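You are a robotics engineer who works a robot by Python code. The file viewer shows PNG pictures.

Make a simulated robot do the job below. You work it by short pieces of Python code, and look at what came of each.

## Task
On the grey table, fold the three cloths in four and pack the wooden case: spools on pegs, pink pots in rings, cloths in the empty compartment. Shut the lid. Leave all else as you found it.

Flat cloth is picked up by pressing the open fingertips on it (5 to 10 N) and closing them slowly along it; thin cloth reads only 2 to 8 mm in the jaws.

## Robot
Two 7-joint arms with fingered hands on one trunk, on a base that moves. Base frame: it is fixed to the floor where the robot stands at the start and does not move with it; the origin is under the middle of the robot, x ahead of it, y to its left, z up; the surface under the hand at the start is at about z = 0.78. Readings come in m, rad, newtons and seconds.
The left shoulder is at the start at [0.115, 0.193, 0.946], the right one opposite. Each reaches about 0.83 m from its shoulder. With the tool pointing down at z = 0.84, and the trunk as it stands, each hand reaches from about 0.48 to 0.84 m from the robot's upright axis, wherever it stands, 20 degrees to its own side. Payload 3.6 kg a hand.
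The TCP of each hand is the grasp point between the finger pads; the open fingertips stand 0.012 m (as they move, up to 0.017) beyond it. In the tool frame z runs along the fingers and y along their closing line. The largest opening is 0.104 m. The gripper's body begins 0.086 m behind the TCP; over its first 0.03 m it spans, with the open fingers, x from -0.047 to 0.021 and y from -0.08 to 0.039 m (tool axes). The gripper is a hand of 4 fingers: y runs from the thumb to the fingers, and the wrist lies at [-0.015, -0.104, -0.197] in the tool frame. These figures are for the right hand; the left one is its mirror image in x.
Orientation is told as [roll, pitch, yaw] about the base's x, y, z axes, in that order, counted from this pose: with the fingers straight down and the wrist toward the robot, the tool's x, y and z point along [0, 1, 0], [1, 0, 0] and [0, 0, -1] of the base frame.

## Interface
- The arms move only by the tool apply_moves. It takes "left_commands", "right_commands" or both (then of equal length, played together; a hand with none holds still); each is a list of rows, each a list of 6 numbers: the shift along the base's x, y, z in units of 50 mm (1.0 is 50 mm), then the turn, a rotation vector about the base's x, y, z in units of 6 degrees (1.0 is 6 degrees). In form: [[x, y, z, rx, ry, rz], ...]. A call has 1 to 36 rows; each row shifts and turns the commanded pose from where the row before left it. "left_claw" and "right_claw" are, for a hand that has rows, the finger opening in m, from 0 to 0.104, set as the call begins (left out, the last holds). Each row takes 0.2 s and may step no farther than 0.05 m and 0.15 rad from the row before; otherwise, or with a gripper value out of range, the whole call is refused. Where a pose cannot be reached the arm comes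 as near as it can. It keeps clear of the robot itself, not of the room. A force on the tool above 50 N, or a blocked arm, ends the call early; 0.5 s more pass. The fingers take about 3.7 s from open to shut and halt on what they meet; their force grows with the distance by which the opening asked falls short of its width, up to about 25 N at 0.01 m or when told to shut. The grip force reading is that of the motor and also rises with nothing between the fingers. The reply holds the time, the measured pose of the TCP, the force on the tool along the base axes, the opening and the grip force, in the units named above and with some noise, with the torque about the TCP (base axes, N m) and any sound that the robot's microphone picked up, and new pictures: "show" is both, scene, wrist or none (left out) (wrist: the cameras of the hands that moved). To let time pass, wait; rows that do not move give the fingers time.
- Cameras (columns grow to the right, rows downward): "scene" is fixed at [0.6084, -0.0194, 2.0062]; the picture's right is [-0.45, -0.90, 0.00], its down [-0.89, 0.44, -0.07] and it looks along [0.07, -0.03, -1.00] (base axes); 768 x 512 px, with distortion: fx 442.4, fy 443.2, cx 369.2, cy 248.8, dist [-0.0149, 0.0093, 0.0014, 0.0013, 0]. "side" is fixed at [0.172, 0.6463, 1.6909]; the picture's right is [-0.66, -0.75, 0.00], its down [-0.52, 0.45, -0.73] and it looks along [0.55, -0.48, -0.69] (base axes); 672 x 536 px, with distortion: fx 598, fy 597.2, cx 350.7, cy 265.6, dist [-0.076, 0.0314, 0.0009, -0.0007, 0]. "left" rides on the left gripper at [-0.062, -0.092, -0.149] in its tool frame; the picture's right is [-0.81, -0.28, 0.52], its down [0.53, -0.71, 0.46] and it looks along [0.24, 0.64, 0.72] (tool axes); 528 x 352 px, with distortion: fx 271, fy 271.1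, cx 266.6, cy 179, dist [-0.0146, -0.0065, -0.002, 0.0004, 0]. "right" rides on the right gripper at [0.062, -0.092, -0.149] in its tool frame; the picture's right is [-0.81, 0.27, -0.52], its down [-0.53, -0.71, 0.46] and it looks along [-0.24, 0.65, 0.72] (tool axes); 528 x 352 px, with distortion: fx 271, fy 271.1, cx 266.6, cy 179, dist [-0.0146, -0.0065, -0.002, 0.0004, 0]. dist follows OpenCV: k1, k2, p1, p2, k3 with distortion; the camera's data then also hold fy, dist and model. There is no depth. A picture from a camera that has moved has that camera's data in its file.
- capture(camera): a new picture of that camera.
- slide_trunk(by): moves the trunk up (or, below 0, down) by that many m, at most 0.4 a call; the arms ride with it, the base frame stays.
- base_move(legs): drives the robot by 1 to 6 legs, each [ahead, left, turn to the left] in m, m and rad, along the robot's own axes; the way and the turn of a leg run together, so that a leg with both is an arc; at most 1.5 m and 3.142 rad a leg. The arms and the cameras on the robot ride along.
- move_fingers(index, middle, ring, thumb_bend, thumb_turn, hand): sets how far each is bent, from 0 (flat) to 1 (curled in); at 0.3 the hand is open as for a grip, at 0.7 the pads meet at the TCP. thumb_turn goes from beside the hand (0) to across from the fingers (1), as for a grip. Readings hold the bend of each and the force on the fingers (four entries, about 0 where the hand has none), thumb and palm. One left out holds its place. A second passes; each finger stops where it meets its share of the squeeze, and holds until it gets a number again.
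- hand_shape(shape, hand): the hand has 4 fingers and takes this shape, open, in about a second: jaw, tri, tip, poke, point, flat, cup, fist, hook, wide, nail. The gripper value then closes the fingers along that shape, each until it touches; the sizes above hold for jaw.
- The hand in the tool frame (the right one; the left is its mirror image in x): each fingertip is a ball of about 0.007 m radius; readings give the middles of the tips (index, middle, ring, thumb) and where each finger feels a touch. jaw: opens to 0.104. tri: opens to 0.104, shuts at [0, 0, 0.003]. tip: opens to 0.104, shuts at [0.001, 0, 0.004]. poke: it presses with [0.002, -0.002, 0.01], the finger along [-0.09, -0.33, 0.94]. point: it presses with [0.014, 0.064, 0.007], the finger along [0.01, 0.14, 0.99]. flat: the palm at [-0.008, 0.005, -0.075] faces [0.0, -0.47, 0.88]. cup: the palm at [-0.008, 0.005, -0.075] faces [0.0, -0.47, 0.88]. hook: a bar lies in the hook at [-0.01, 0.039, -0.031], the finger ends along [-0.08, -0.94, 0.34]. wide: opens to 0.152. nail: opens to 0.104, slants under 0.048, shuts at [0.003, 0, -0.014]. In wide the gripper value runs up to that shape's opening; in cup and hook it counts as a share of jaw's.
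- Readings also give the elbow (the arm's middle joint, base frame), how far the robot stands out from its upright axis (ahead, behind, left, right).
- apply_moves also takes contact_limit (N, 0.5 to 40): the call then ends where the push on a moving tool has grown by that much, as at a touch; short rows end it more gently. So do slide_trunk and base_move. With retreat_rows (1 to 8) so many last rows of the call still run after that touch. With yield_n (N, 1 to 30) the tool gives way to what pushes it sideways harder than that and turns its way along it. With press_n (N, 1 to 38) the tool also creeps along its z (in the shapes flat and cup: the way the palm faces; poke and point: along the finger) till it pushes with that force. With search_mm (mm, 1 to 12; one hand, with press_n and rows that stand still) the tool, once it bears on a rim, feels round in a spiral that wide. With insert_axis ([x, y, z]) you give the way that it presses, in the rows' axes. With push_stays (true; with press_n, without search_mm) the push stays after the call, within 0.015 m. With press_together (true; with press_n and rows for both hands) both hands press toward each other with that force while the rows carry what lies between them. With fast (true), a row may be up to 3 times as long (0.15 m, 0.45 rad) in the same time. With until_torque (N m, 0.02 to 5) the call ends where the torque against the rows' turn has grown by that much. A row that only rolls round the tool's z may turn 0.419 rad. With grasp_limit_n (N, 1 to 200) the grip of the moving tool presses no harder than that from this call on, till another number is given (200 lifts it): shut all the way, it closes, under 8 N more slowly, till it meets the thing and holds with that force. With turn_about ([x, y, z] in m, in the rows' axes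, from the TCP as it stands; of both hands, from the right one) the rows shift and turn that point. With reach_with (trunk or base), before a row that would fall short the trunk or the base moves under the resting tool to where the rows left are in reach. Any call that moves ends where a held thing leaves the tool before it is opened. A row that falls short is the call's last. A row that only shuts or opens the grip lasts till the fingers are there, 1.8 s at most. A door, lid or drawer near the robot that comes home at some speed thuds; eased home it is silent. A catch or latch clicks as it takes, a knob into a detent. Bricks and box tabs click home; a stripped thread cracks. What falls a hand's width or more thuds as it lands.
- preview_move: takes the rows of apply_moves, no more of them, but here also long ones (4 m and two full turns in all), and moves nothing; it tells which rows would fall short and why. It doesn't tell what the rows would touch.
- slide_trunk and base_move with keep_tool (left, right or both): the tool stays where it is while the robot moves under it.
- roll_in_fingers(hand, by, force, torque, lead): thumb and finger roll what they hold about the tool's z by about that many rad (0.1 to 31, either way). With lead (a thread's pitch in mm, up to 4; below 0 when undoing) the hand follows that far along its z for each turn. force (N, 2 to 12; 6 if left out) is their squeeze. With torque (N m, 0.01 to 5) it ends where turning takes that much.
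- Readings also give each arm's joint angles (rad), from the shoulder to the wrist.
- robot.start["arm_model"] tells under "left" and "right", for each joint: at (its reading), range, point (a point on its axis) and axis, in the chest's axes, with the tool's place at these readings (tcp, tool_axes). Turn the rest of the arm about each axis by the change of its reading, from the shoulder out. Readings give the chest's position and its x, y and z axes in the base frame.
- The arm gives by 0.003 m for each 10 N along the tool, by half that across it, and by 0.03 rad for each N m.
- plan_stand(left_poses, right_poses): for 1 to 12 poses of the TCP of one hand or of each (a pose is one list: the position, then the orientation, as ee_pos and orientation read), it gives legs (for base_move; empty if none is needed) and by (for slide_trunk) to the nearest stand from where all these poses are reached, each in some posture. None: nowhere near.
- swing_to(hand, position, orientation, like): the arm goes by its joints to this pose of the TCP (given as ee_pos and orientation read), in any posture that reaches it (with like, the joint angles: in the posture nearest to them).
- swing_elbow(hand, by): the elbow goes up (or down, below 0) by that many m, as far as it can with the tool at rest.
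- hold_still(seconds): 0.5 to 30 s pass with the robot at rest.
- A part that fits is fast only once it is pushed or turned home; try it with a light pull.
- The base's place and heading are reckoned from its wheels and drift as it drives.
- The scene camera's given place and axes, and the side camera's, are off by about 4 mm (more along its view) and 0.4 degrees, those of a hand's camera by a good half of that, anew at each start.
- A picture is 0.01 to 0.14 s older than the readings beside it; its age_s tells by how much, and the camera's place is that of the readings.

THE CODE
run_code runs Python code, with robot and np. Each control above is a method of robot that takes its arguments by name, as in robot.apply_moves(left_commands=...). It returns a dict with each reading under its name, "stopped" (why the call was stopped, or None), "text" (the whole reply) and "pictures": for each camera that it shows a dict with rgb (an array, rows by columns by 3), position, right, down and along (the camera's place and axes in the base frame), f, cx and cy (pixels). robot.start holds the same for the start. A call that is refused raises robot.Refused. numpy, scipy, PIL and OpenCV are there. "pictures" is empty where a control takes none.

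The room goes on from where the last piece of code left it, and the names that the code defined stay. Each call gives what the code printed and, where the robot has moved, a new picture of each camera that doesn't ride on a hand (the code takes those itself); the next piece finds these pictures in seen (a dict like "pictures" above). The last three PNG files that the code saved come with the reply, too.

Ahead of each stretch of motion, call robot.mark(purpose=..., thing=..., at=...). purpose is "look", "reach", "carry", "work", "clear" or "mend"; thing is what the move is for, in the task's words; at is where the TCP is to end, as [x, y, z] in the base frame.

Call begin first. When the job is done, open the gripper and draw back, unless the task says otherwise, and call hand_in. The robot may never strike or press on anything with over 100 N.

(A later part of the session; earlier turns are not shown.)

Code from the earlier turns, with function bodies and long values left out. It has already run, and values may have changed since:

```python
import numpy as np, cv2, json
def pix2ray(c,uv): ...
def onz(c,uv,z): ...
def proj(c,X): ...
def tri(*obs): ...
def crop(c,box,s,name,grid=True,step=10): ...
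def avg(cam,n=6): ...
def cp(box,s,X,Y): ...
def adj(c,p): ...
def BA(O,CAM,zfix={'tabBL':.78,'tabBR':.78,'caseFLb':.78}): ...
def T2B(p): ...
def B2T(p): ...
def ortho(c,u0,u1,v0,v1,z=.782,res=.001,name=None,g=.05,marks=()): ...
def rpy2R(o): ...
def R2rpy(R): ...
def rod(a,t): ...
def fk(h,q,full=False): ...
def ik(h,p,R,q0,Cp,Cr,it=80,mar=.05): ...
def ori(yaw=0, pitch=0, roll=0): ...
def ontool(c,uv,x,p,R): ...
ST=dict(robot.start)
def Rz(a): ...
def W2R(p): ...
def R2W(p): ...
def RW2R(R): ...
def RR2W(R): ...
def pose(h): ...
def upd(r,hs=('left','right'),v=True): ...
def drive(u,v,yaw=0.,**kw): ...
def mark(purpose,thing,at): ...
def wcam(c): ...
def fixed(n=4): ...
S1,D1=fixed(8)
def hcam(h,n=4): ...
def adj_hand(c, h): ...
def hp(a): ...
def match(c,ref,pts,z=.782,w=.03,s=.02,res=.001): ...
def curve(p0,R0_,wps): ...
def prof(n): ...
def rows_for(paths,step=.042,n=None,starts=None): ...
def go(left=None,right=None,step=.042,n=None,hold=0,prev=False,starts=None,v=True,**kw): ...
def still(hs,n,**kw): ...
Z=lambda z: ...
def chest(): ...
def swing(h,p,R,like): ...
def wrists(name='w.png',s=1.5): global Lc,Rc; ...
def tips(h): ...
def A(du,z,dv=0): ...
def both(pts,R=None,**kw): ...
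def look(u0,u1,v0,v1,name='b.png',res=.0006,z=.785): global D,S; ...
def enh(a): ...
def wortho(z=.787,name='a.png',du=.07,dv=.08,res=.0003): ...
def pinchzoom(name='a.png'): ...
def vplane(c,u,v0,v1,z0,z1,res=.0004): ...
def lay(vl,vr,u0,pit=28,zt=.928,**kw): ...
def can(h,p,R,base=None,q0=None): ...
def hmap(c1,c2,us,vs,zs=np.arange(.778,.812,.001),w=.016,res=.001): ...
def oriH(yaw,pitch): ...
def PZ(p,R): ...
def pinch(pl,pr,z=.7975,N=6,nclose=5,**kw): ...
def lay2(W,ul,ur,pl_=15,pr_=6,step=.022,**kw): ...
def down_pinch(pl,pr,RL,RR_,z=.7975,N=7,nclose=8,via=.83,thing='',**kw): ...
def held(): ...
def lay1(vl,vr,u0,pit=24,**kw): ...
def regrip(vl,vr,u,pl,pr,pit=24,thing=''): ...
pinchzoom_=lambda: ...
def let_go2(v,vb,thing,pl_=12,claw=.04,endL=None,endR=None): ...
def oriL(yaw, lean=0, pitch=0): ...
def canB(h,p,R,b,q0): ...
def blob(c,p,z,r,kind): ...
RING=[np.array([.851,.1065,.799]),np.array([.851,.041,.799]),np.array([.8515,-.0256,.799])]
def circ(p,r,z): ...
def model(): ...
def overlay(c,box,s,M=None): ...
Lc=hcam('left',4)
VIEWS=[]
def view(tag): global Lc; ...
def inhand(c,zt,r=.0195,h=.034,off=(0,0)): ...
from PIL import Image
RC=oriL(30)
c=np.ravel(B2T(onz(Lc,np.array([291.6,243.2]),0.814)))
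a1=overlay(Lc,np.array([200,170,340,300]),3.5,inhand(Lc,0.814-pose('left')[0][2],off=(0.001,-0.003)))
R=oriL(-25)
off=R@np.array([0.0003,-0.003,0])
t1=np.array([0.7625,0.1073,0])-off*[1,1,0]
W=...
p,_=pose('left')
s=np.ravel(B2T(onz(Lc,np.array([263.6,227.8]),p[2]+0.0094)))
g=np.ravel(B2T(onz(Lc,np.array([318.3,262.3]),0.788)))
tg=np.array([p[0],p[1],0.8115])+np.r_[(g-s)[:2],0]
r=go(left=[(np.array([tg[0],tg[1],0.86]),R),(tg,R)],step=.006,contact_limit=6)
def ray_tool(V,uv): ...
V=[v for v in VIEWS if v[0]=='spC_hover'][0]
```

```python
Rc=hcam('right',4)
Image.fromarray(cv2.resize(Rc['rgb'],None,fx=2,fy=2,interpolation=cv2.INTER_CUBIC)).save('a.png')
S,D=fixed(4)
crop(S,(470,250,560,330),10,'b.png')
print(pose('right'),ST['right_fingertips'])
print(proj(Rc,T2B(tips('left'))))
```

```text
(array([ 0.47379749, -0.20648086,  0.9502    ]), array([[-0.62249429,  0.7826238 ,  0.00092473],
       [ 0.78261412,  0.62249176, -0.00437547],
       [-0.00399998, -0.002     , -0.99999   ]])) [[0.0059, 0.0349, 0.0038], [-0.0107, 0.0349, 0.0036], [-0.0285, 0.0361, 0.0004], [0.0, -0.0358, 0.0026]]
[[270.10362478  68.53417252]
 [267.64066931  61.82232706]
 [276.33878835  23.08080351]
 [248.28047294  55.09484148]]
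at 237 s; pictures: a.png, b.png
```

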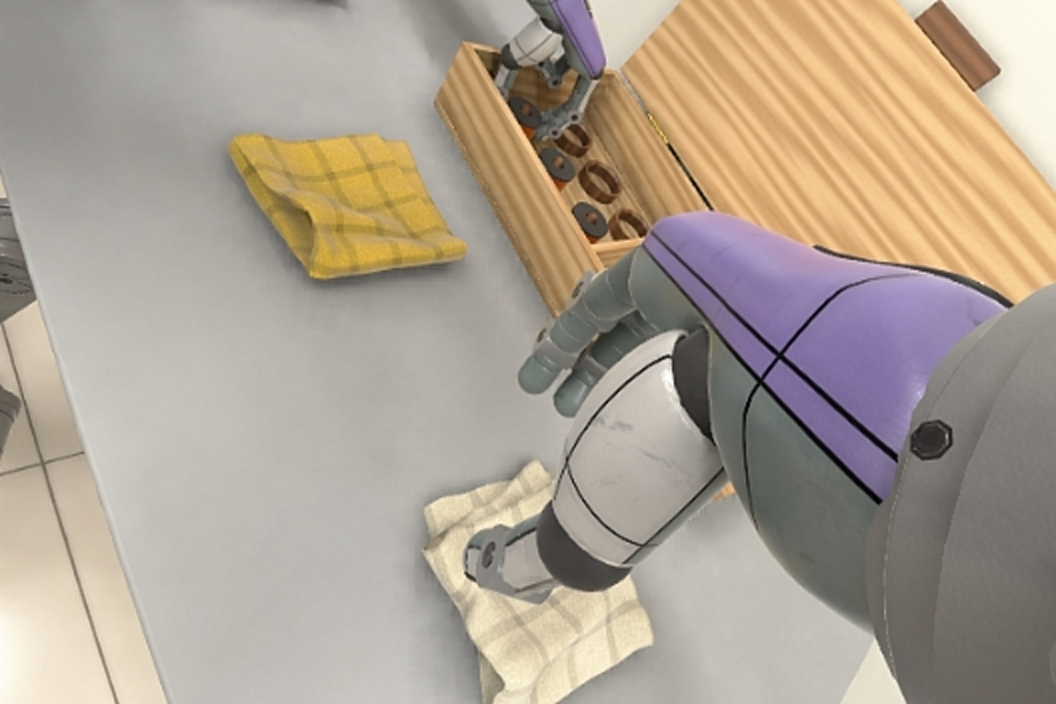

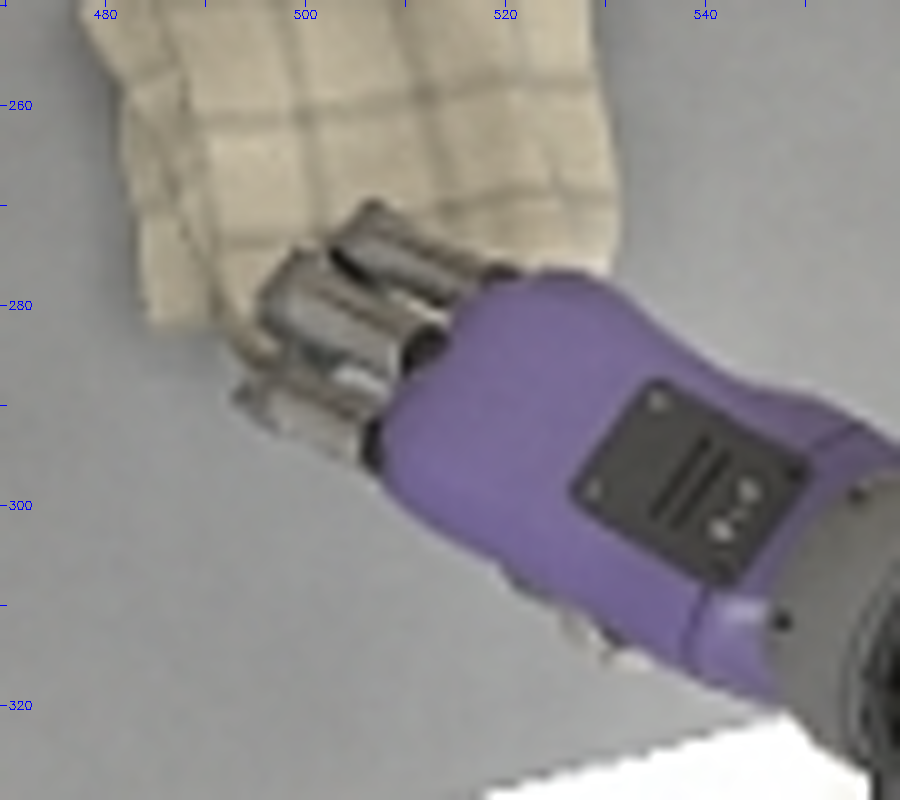

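```python
def profile(c,h='left',x=-0.011,name='a.png'):
    p,R=pose(h)
    ys=np.arange(-0.09,0.09,0.0002);zs=np.arange(-0.14,0.03,0.0002)
    Y,Zz=np.meshgrid(ys,zs)
    P=np.c_[np.full(Y.size,x),Y.ravel(),Zz.ravel()]@R.T+p
    uv=proj(c,T2B(P)).reshape(Y.shape+(2,)).astype(np.float32)
    a=cv2.remap(c['rgb'],uv[...,0],uv[...,1],cv2.INTER_CUBIC)
    for y in np.arange(-0.08,0.081,0.01):
        X=int((y+0.09)/0.0002);cv2.line(a,(X,0),(X,a.shape[0]),(0,0,255),1);cv2.putText(a,'%d'%round(y*1000),(X+2,12),0,.4,(255,0,0),1)
    for z in np.arange(-0.13,0.021,0.01):
        Yy=int((z+0.14)/0.0002);cv2.line(a,(0,Yy),(a.shape[1],Yy),(0,0,255),1);cv2.putText(a,'%d'%round(z*1000),(2,Yy-2),0,.4,(255,0,0),1)
    Image.fromarray(a).save(name)
profile(Rc);print(ST['left_fingertips'])
```

```text
[[-0.0095, 0.0212, 0.0042], [0.0088, 0.0178, 0.0042], [0.0249, -0.0034, -0.0653], [0.0003, -0.0289, 0.0024]]
at 237 s; pictures: a.png
```

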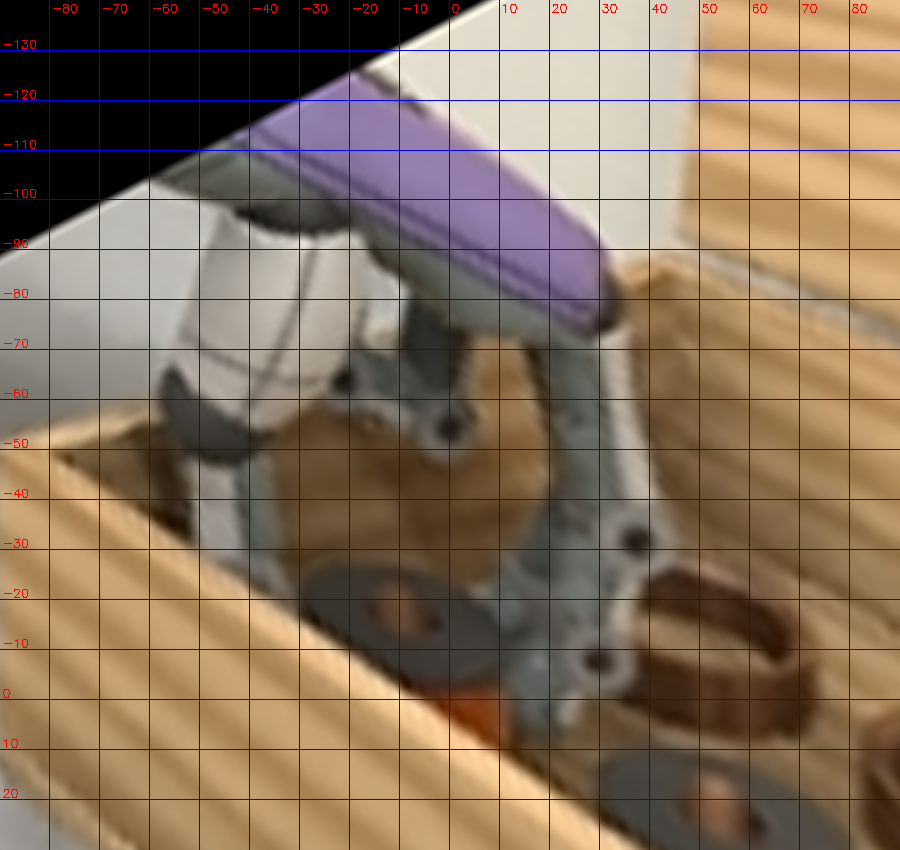

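```python
p,_=pose('left')
A=np.array([0.944,0.690,0]);RA=oriL(62,10)
W=[(np.array([p[0],p[1],0.87]),R),(np.array([p[0]+.01,p[1]+.05,0.912]),oriL(-17)),(np.array([0.86,0.52,0.91]),oriL(45,7)),(np.array([0.925,0.672,0.885]),RA),(A+Z(.855),RA)]
r=go(left=W+[(A+Z(.81),RA)],prev=True)
for yw in(-20,-10,0,10,20):
    for i in range(3):
        q=can('left',RING[i]*[1,1,0]+Z(.818),oriL(yw,10));print(yw,i,q if not isinstance(q,tuple) else [np.round(x,3) for x in q])
```

```text
20 every row is in reach
left fingertips at the last pose, as now bent (base frame): [[1.078, 0.491, 0.806], [1.063, 0.5, 0.803], [1.027, 0.501, 0.868], [1.04, 0.459, 0.806]]
-20 0 [array([ 2.212,  0.695, -1.269,  1.567,  1.105, -1.3  ,  0.96 ]), np.float64(0.0)]
-20 1 [array([ 2.235,  0.499, -1.292,  1.401,  1.06 , -1.301,  0.992]), np.float64(0.0)]
-20 2 [array([ 2.268,  0.283, -1.321,  1.16 ,  1.041, -1.268,  0.981]), np.float64(0.0)]
-10 0 [array([ 2.23 ,  0.669, -1.297,  1.594,  1.019, -1.388,  1.173]), np.float64(0.0)]
-10 1 [array([ 2.253,  0.47 , -1.322,  1.417,  0.982, -1.387,  1.199]), np.float64(0.0)]
-10 2 [array([ 2.283,  0.251, -1.35 ,  1.165,  0.967, -1.349,  1.184]), np.float64(0.0)]
0 0 [array([ 2.25 ,  0.631, -1.328,  1.598,  0.958, -1.488,  1.367]), np.float64(0.0)]
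0 1 [array([ 2.272,  0.429, -1.353,  1.409,  0.93 , -1.482,  1.386]), np.float64(0.0)]
0 2 [array([ 2.298,  0.204, -1.376,  1.139,  0.916, -1.438,  1.362]), np.float64(0.0)]
10 0 [array([ 2.268,  0.583, -1.353,  1.581,  0.917, -1.593,  1.541]), np.float64(0.0)]
10 1 [array([ 2.289,  0.377, -1.378,  1.375,  0.896, -1.58 ,  1.551]), np.float64(0.0)]
10 2 [array([ 2.313,  0.146, -1.398,  1.083,  0.882, -1.527,  1.517]), np.float64(0.0)]
20 0 [array([ 2.28 ,  0.526, -1.371,  1.54 ,  0.892, -1.7  ,  1.697]), np.float64(0.0)]
20 1 [array([ 2.301,  0.316, -1.394,  1.316,  0.874, -1.678,  1.697]), np.float64(0.0)]
20 2 [array([ 2.327,  0.073, -1.415,  0.991,  0.863, -1.609,  1.648]), np.float64(0.0)]
at 237 s; pictures: scene, side
```

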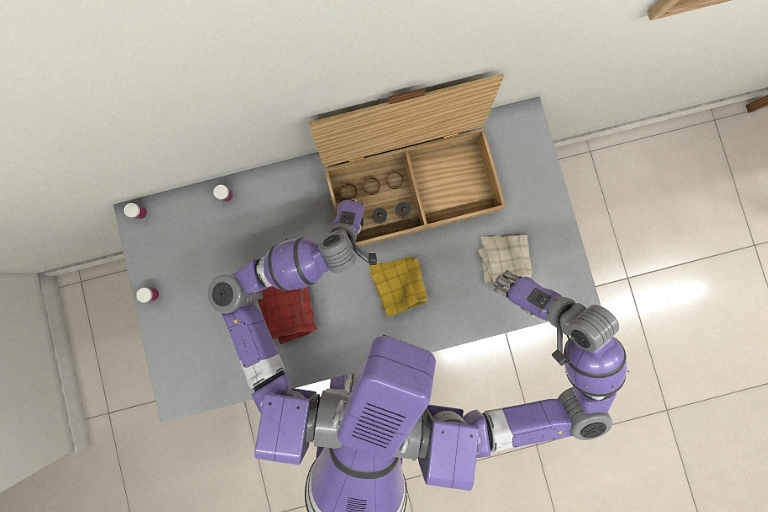

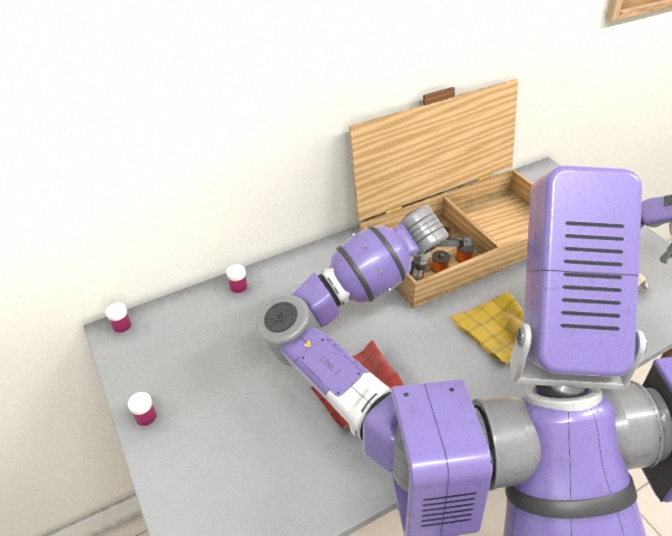

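```python
mark('clear','spool',[p[0],p[1],0.90])
still(('left',),3,left_claw=0.048)
p,_=pose('left')
W=[(np.array([p[0],p[1],0.87]),R),(np.array([p[0]+.01,p[1]+.05,0.912]),oriL(-17)),(np.array([0.86,0.52,0.91]),oriL(45,7)),(np.array([0.922,0.672,0.888]),RA),(A+[-.005,0,.86],RA)]
mark('reach','pink pot',A+Z(.81))
go(left=W,left_claw=0.053)
view('potA_hover')
wall=[np.array([[.984,v,.78] for v in np.linspace(.4,.76,10)]),np.array([[.988,v,.78] for v in np.linspace(.4,.76,10)])]
Image.fromarray(overlay(Lc,np.array([150,100,450,350]),3.3,model()+wall)).save('a.png')
Image.fromarray(Lc['rgb']).save('b.png')
```

```text
t 238.5 stopped None
  left [0.7649 0.1064 0.8112] [  0.1  -0.1 -25.1] F [-0.5  0.2  0.1] w 0.0481 g 0.1 ff [0.0, 0.0, 0.0, 0.0, 0.1, 0.0] q [ 2.14  0.68 -1.19  1.9   0.97 -1.58  1.06]
  extra {'left_mean force': [-0.28, 0.32, 0.61], 'right_mean force': [-0.07, 0.21, -0.26], "left joints allow a turn about the tool's z of": [2.443, -2.443]}
t 242.8 stopped None
  left [0.938  0.6912 0.8602] [-10.1   0.5  62.3] F [-0.5  0.1 -0.3] w 0.0522 g 0.1 ff [0.0, 0.1, 0.0, 0.0, 0.0, 0.0] q [ 2.28  1.23 -1.09  0.89  0.78 -1.47  1.07]
  extra {"left joints allow a turn about the tool's z of": [1.222, -0.349]}
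at 243 s; pictures: scene, side, a.png, b.png
```

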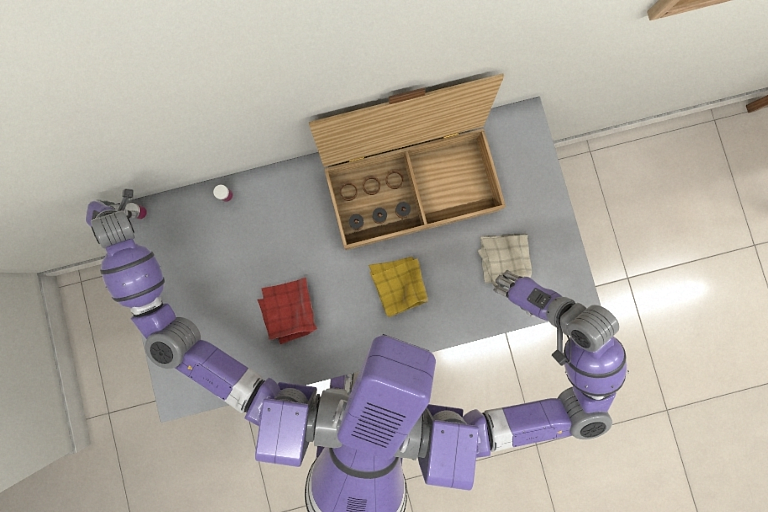

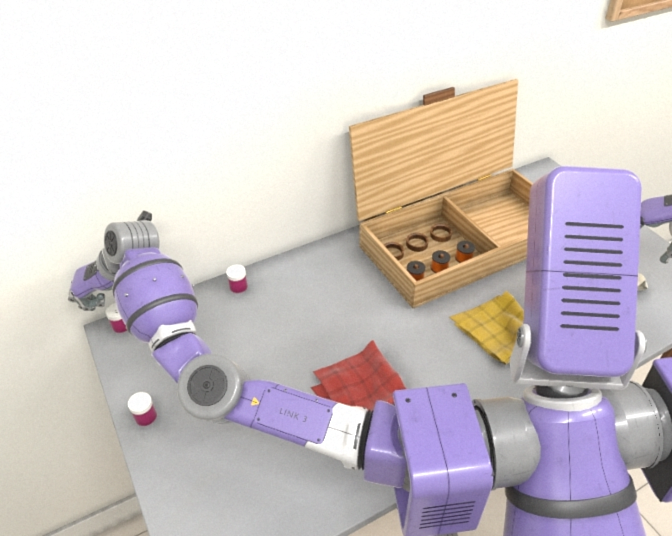

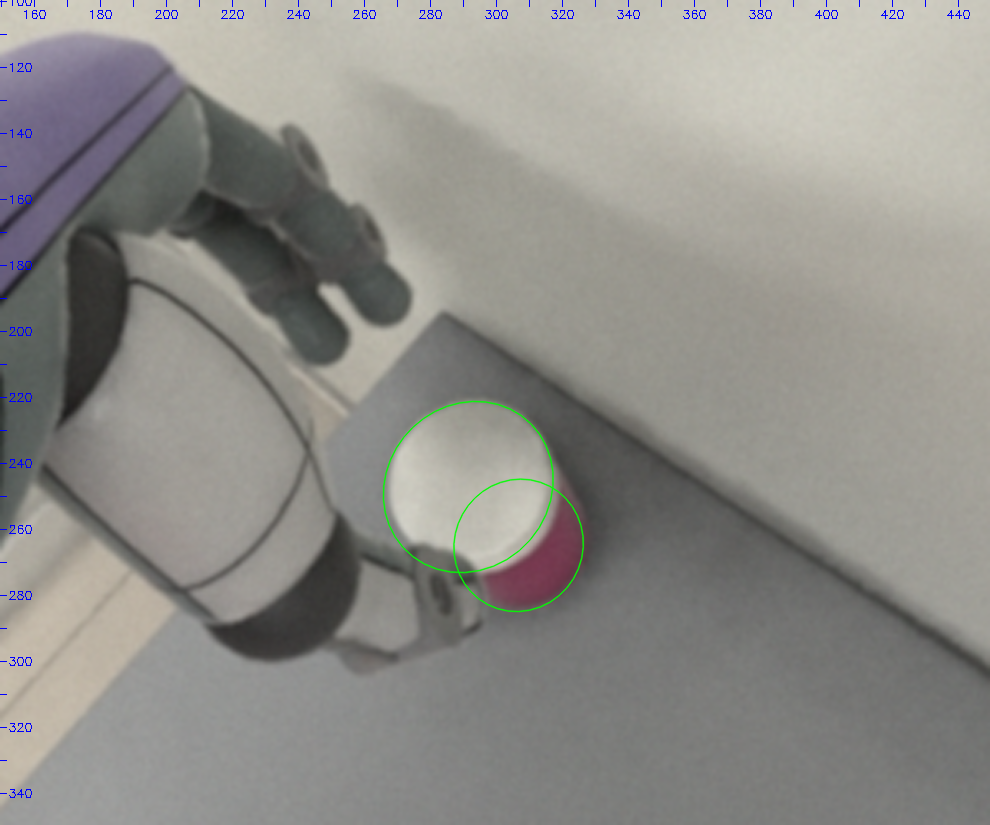

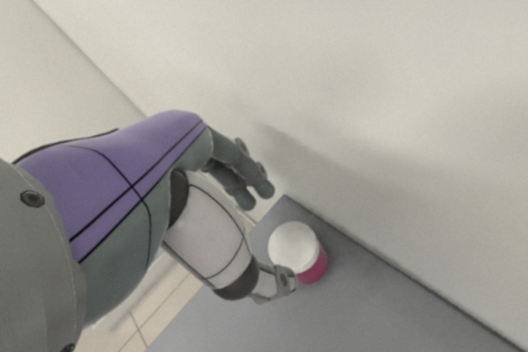

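```python
print(B2T(onz(Lc,np.array([[292,246.5]]),0.827)).round(4))
print(B2T(onz(Lc,np.array([[284,194],[331,223.5],[392,264],[440,297]],float),0.78)).round(4))
print(B2T(onz(Lc,np.array([[331.5,222],[393,262],[441,295]],float),0.78)).round(4))
```

```text
[[0.9433 0.688  0.827 ]]
[[0.9857 0.7574 0.78  ]
 [0.987  0.6951 0.78  ]
 [0.9867 0.6336 0.78  ]
 [0.9857 0.5958 0.78  ]]
[[0.9885 0.6956 0.78  ]
 [0.9885 0.6339 0.78  ]
 [0.9874 0.596  0.78  ]]
at 243 s; pictures: none, as the robot has not moved
```

```python
tg=np.array([0.9434,0.6892,0.810])
mark('reach','pink pot',tg)
r=go(left=[(np.array([tg[0],tg[1],0.845]),RA),(tg,RA)],step=.008,contact_limit=5)
if r['stopped'] is None:
    still(('left',),4,left_claw=0.,grasp_limit_n=9)
view('potA_grip')
Image.fromarray(overlay(Lc,np.array([150,100,450,350]),3.3,model())).save('a.png')
```

```text
t 245.5 stopped None
  left [0.9438 0.6881 0.8096] [-10.   -0.1  61.8] F [-0.3  0.3 -0.4] w 0.0522 g 0.0 ff [0.1, 0.1, 0.0, 0.1, 0.0, 0.0] q [ 2.13  1.26 -1.1   0.94  0.83 -1.37  1.16]
  extra {"left joints allow a turn about the tool's z of": [1.222, -0.524]}
t 247.4 stopped None
  left [0.9437 0.6882 0.8097] [-10.   -0.1  61.8] F [-0.1  0.2 -0.5] w 0.0306 g 6.3 ff [3.9, 2.9, 0.0, 0.1, 6.7, 0.0] q [ 2.13  1.26 -1.1   0.94  0.83 -1.37  1.16]
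  extra {'left_mean force': [-0.21, 0.34, -0.37], 'left_touch': [[-0.0073, 0.0174, 0.0039], [0.0056, 0.0174, 0.004], None, [-0.0013, -0.0197, 0.0023]], 'right_mean force': [0.0, 0.29, -0.27], "left joints allow a turn about the tool's z of": [1.222, -0.524]}
at 247 s; pictures: scene, side, a.png
```

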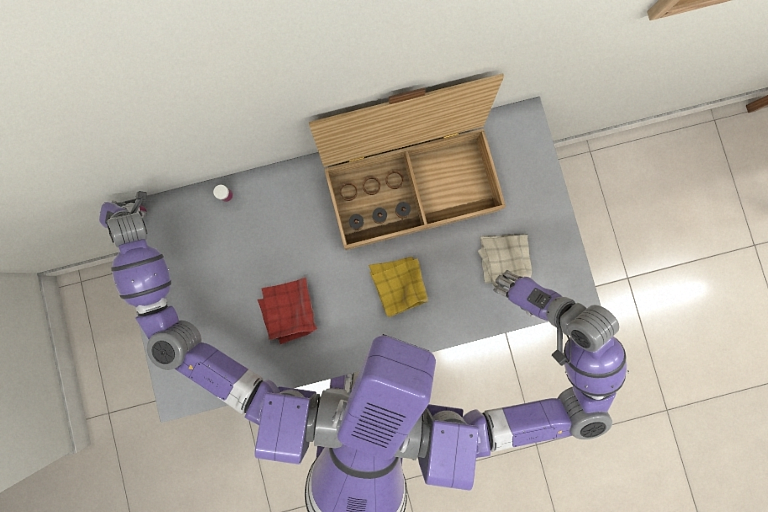

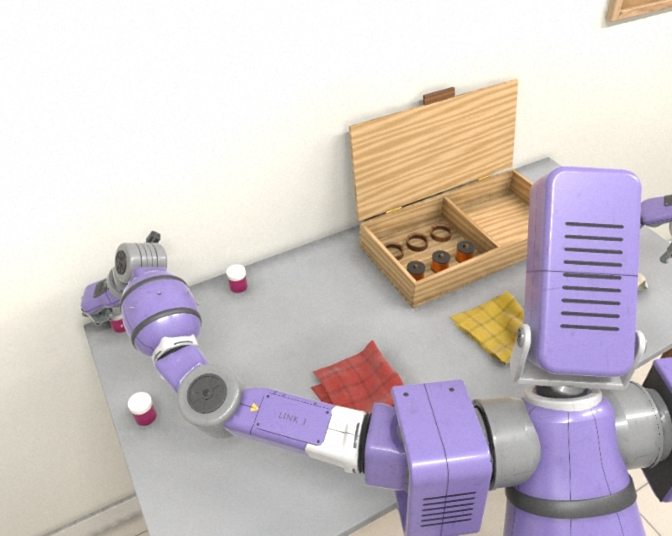

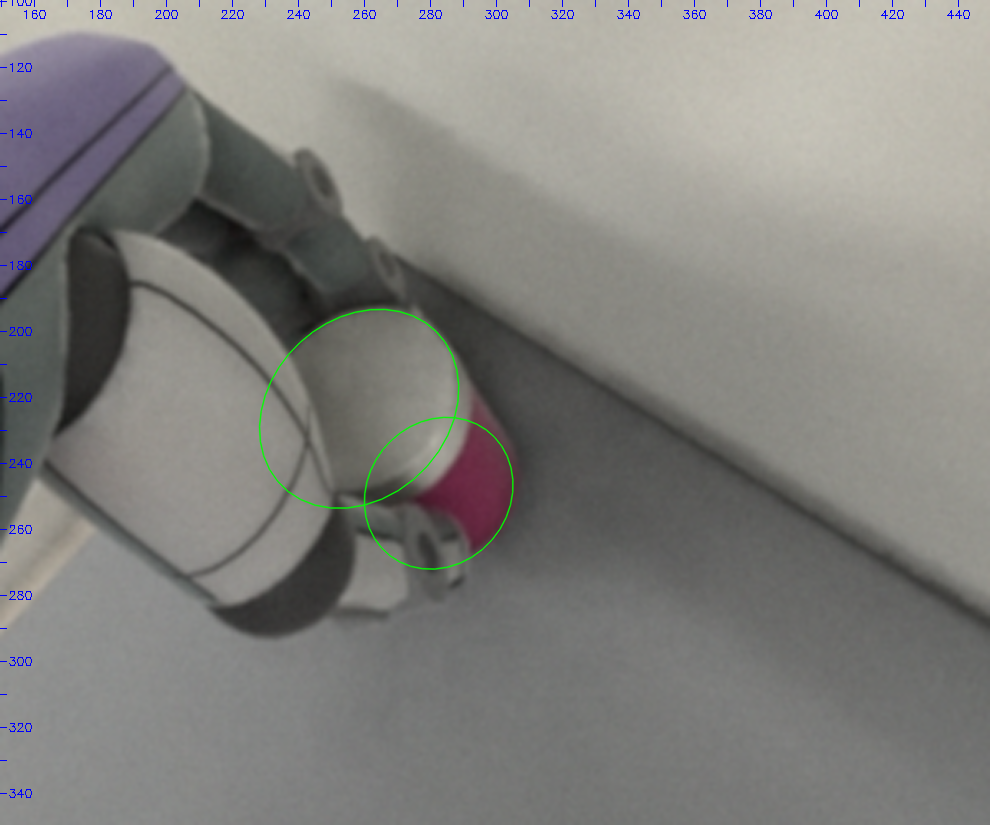

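```python
p,_=pose('left')
R=oriL(-8,10)
t3=np.array([0.851,-0.0248,0])
W=[(np.array([p[0]-.003,p[1],0.845]),RA),(np.array([0.905,0.64,0.895]),oriL(57,10)),(np.array([0.845,0.20,0.915]),oriL(8,10)),(t3+[-.002,.025,.905],R),(t3+Z(.862),R)]
r=go(left=W,prev=True)
if 'every row is in reach' in r['text']:
    mark('carry','pink pot',t3+Z(.818))
    go(left=W)
    view('potA_ring')
    p,_=pose('left')
    M=model()+[circ(p,.0205,p[2]+.0175),circ(p,.018,p[2]-.0297)]
    Image.fromarray(overlay(Lc,np.array([180,140,400,330]),4.5,M)).save('a.png')
    crop(Lc,(180,140,400,330),4.5,'b.png')
```

```text
22 every row is in reach
left fingertips at the last pose, as now bent (base frame): [[0.837, -0.216, 0.86], [0.841, -0.2, 0.857], [0.824, -0.164, 0.918], [0.795, -0.192, 0.859]]
t 252.3 stopped None
  left [ 0.8506 -0.0253  0.8623] [-10.2  -0.3  -8.2] F [-0.2  0.4 -0.8] w 0.0304 g 9.0 ff [4.7, 3.7, 0.0, 0.0, 9.0, 0.0] q [ 2.3   0.21 -1.21  1.13  0.91 -1.47  1.14]
  extra {'left_touch': [[-0.0069, 0.0174, 0.0037], [0.0066, 0.0154, 0.0034], None, [0.0001, -0.0202, 0.0031]], "left joints allow a turn about the tool's z of": [1.396, -0.698]}
at 252 s; pictures: scene, side, a.png, b.png
```

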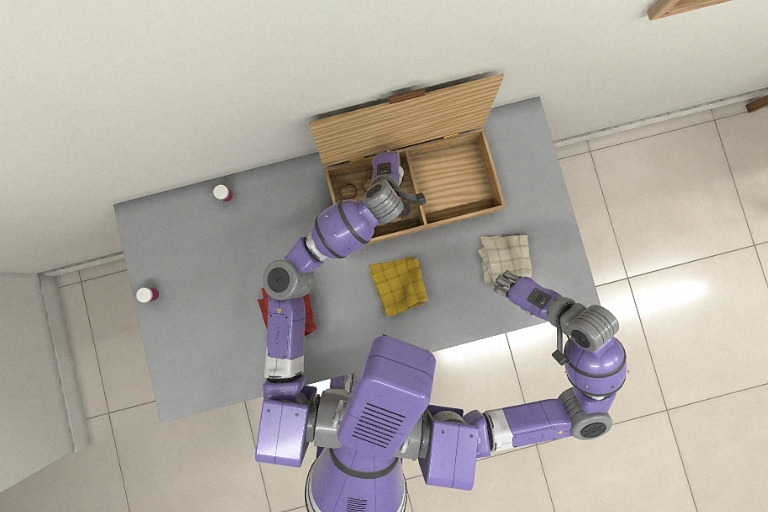

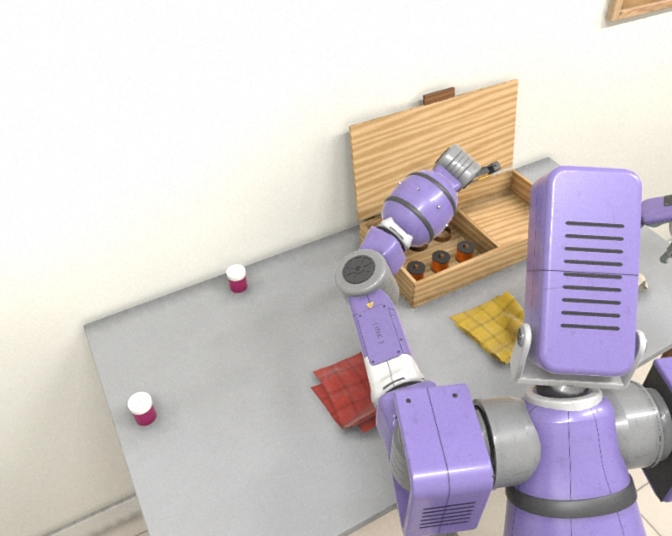

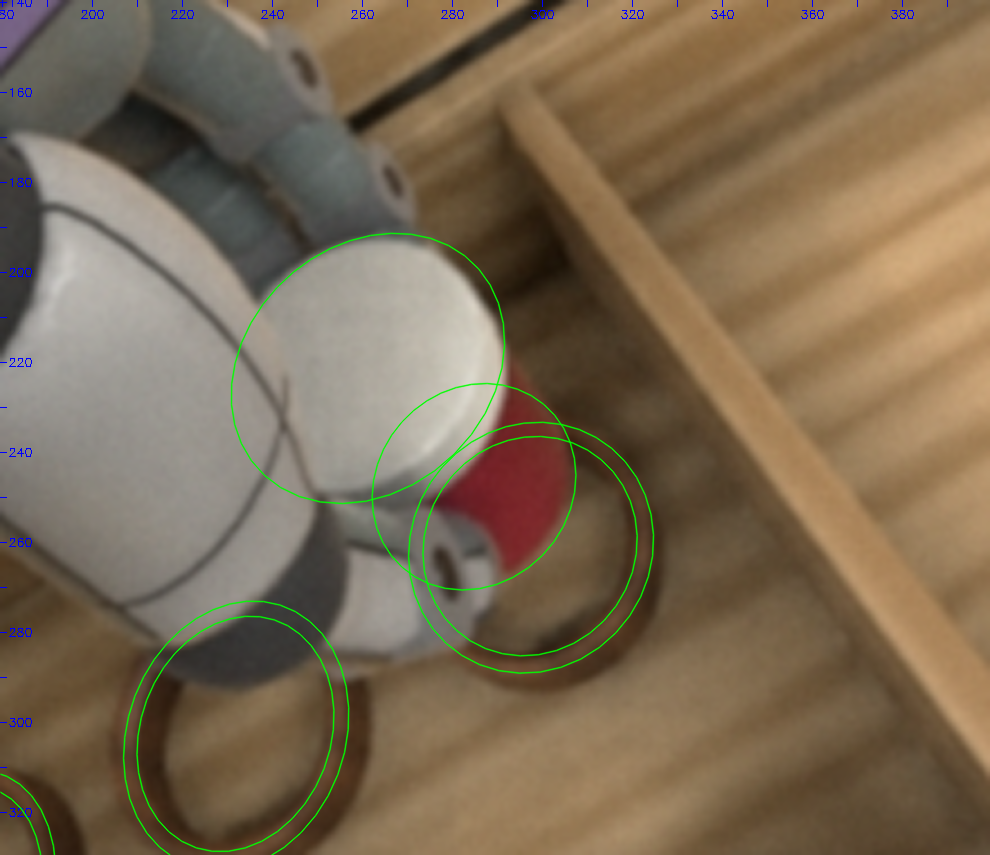

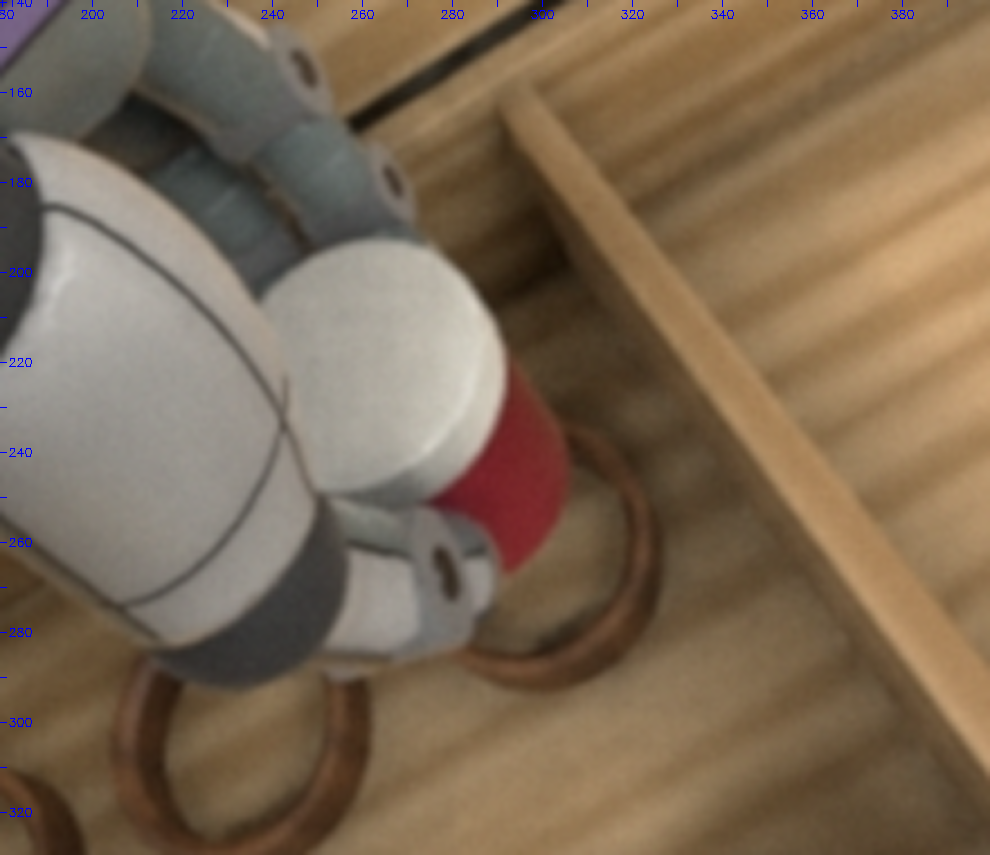

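```python
tg=np.array([0.8511,-0.0251,0.8165])
mark('carry','pink pot',tg)
r=go(left=[(np.array([tg[0],tg[1],0.85]),R),(tg,R)],step=.006,contact_limit=5)
view('potA_seat')
crop(Lc,(180,140,400,330),4.5,'a.png');
```

```text
t 254.7 stopped None
  left [ 0.851  -0.025   0.8174] [-10.2  -0.2  -7.7] F [-1.6 -0.5  1.7] w 0.0302 g 8.7 ff [5.0, 5.5, 0.0, 0.0, 8.9, 0.0] q [ 2.21  0.23 -1.23  1.17  0.85 -1.43  1.19]
  extra {'left_touch': [[-0.0068, 0.0173, 0.0041], [0.0066, 0.0158, 0.0044], None, [-0.001, -0.0209, 0.0023]], "left joints allow a turn about the tool's z of": [1.571, -0.698]}
at 255 s; pictures: scene, side, a.png
```

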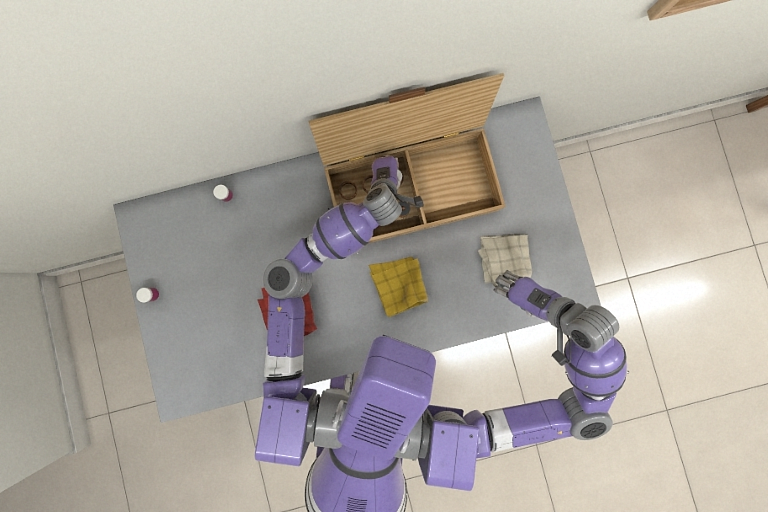

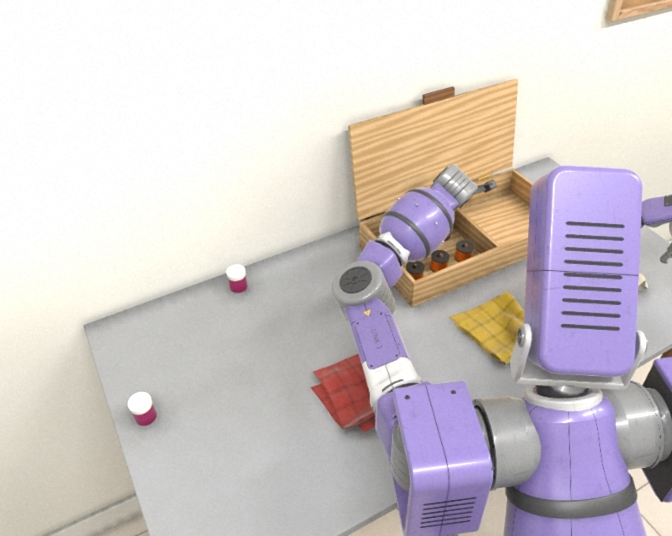

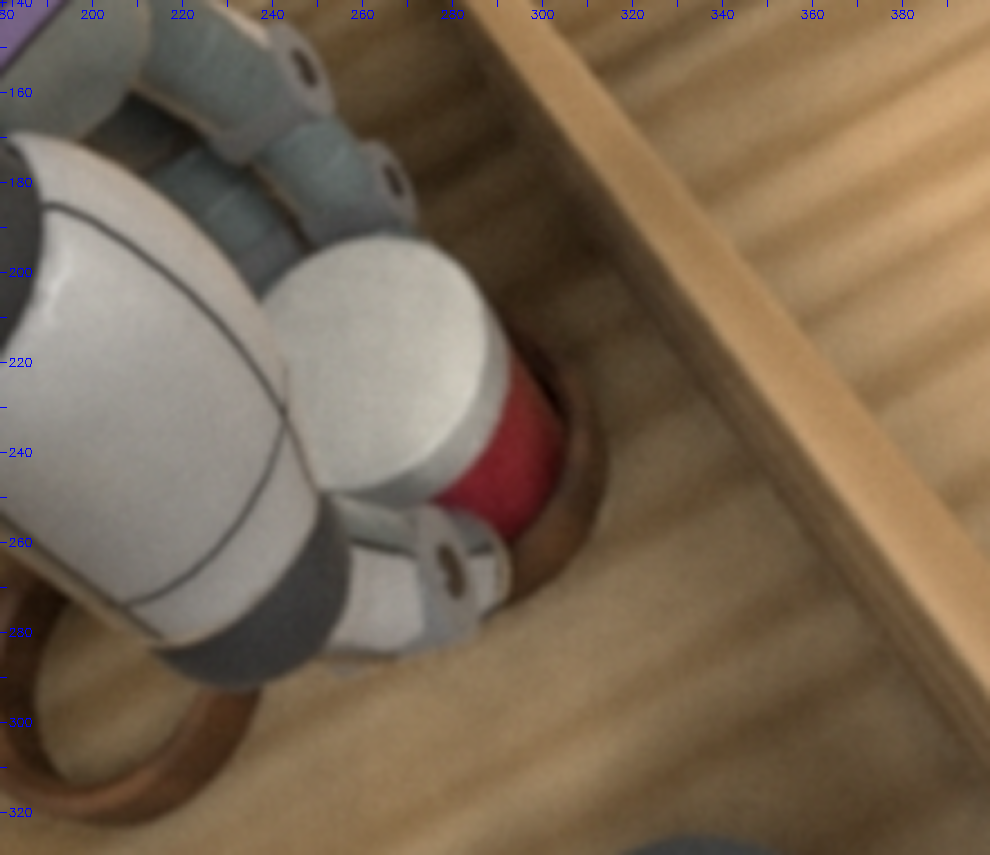

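```python
S_a,D_a=S,D
S,D=fixed(6)
def shift(c0,c1,box):
    x0,y0,x1,y1=box
    g0=cv2.cvtColor(c0['rgb'],cv2.COLOR_RGB2GRAY).astype(np.float32)[y0:y1,x0:x1];g1=cv2.cvtColor(c1['rgb'],cv2.COLOR_RGB2GRAY).astype(np.float32)[y0:y1,x0:x1]
    Wm=np.eye(2,3,dtype=np.float32)
    cc,Wm=cv2.findTransformECC(g0,g1,Wm,cv2.MOTION_TRANSLATION,(3,100,1e-6),None,1)
    return Wm[:,2].round(2),round(cc,3)
for nm,box in [('lid L',(300,112,330,140)),('lid R',(485,65,510,95)),('front R',(485,190,512,215)),('tab',(385,85,430,108)),('potB',(208,180,238,205)),('table corner',(525,88,552,112))]:
    print(nm,shift(S_a,S,box))
for nm,box in [('lid L',(340,115,365,140)),('lid R',(505,70,528,98)),('front L',(400,290,430,312)),('potB',(222,260,252,298))]:
    print('side',nm,shift(D_a,D,box))
print(ST['left_finger forces'],ST['left_fingertips'])
```

```text
lid L (array([-0.16, -1.11], dtype=float32), 0.941)
lid R (array([-0.4, -0.1], dtype=float32), 0.724)
front R (array([-0.4 , -0.34], dtype=float32), 0.946)
tab (array([-0.14, -0.69], dtype=float32), 0.981)
potB (array([-0.05, -0.02], dtype=float32), 0.999)
table corner (array([-0.02,  0.01], dtype=float32), 0.999)
side lid L (array([-0.64, -0.74], dtype=float32), 0.987)
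side lid R (array([-0.52,  0.01], dtype=float32), 0.792)
side front L (array([-1.08, -0.77], dtype=float32), 0.972)
side potB (array([-0.03, -0.03], dtype=float32), 0.999)
[5.0, 5.5, 0.0, 0.0, 8.9, 0.0] [[-0.0089, 0.022, 0.0043], [0.0087, 0.0207, 0.0044], [0.0245, -0.0037, -0.0663], [0.0001, -0.0253, 0.003]]
at 255 s; pictures: none, as the robot has not moved
```

```python
p,_=pose('left')
R2=oriL(-2,10,12)
Bp=np.array([0.9306+.0008,0.442,0]);RBp=oriL(58,5,9)
W1=[(p+[-.001,0,.003],R2)]
W=[(np.array([p[0]-.002,p[1],0.86]),R2),(np.array([0.835,0.03,0.905]),oriL(3,10,12)),(np.array([0.865,0.30,0.905]),oriL(42,7,10)),(np.array([0.915,0.425,0.885]),RBp),(Bp+[-.002,0,.86],RBp)]
r=go(left=W1+W+[(Bp+Z(.812),RBp)],prev=True)
for i in (0,1):
    for yw in (0,10,20): print(i,yw,can('left',RING[i]*[1,1,0]+Z(.82),oriL(yw,5,9)))
if 'every row is in reach' in r['text']:
    mark('clear','pink pot',[p[0],p[1],.90])
    go(left=W1,n=3,hold=1,left_claw=0.048)
    view('potA_rel');crop(Lc,(180,140,400,330),4.5,'a.png')
```

```text
19 every row is in reach
left fingertips at the last pose, as now bent (base frame): [[1.017, 0.251, 0.811], [1.003, 0.262, 0.809], [0.963, 0.252, 0.873], [0.978, 0.223, 0.804]]
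0 0 (array([ 2.26741439,  0.61012503, -1.39685292,  1.68507146,  0.79044908, -1.55129085,  1.44110337]), np.float64(3.096939644774383e-05))
0 10 (array([ 2.28755623,  0.54014403, -1.42458882,  1.6321595 ,  0.77333784, -1.67650357,  1.58662304]), np.float64(1.1489625435768268e-06))
0 20 (array([ 2.30275947,  0.46534275, -1.44579113,  1.55479809,  0.77240199, -1.79156362,  1.71581038]), np.float64(8.451109475924766e-06))
1 0 (array([ 2.28868144,  0.40504557, -1.42463823,  1.4857055 ,  0.77523442, -1.54352115,  1.45761606]), np.float64(0.00016277695385810004))
1 10 (array([ 2.30636031,  0.33098784, -1.44913834,  1.41167875,  0.76360511, -1.65684564,  1.59127439]), np.float64(6.1495299788390465e-06))
1 20 (array([ 2.32071363,  0.25085864, -1.4692563 ,  1.3102008 ,  0.76568822, -1.75783413,  1.70795022]), np.float64(4.642440449193992e-05))
t 256.3 stopped None
  left [ 0.8499 -0.0247  0.8197] [-10.2 -11.3   0.1] F [-0.4 -0.1 -0.6] w 0.0466 g 0.1 ff [0.0, 0.1, 0.0, 0.1, 0.0, 0.0] q [ 2.21  0.24 -1.33  1.34  0.64 -1.49  1.46]
  extra {"left joints allow a turn about the tool's z of": [1.92, -0.873]}
at 256 s; pictures: scene, side, a.png
```

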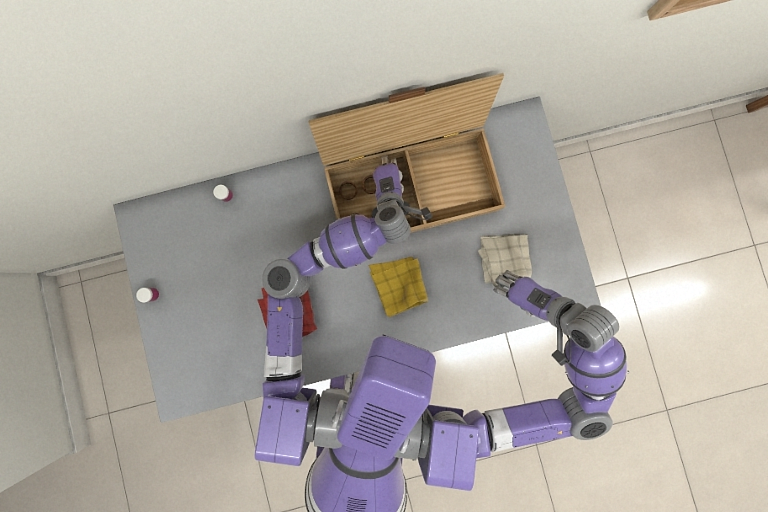

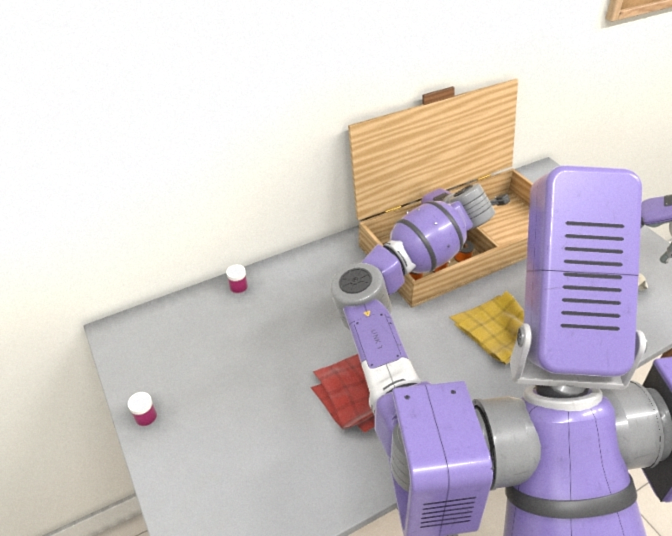

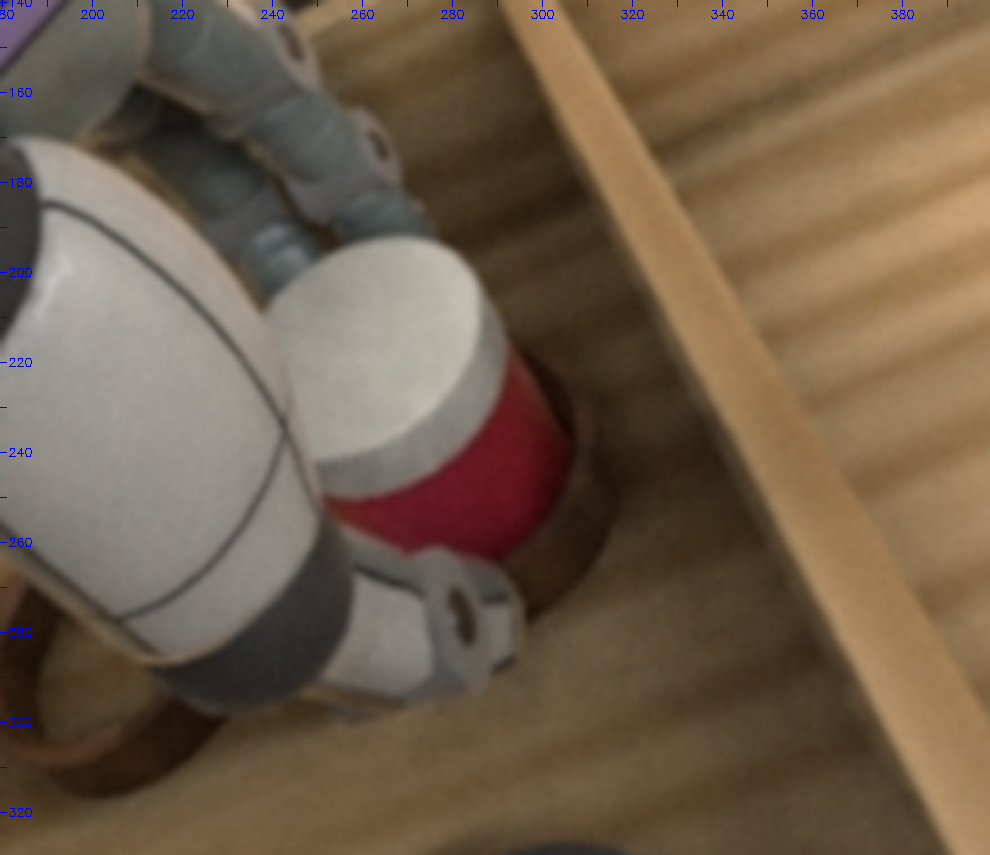

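```python
mark('reach','pink pot',Bp+Z(.81))
go(left=W,left_claw=0.053)
view('potB_hover')
Image.fromarray(overlay(Lc,np.array([150,100,450,350]),3.3,model())).save('a.png')
S,D=fixed(6)
for nm,box in [('lid L',(300,112,330,140)),('front R',(485,190,512,215)),('tab',(385,85,430,108))]:
    print(nm,shift(S_a,S,box))
print(match(S,S1,[(0.72,0.14,.848),(0.72,-0.27,.848),(0.90,-0.27,.848),(0.90,0.14,.848),(0.762,-0.15,0.788)],w=.025).round(4))
```

```text
t 259.7 stopped None
  left [0.9301 0.4422 0.8598] [-4.6 -9.2 58.8] F [-0.4  0.3  0.1] w 0.0518 g 0.2 ff [0.0, 0.0, 0.0, 0.0, 0.0, 0.0] q [ 2.48  0.99 -1.58  1.41  0.83 -1.82  1.68]
  extra {"left joints allow a turn about the tool's z of": [2.618, -1.047]}
lid L (array([-0.15, -1.26], dtype=float32), 0.899)
front R (array([-0.48, -0.36], dtype=float32), 0.939)
tab (array([-0.25, -0.72], dtype=float32), 0.972)
[[ 0.72    0.14    0.0032  0.0008  0.9817]
 [ 0.72   -0.27    0.0011  0.0008  0.9852]
 [ 0.9    -0.27    0.001   0.      0.9809]
 [ 0.9     0.14    0.0033  0.      0.9642]
 [ 0.762  -0.15    0.0011 -0.0061  0.9839]]
at 260 s; pictures: scene, side, a.png
```

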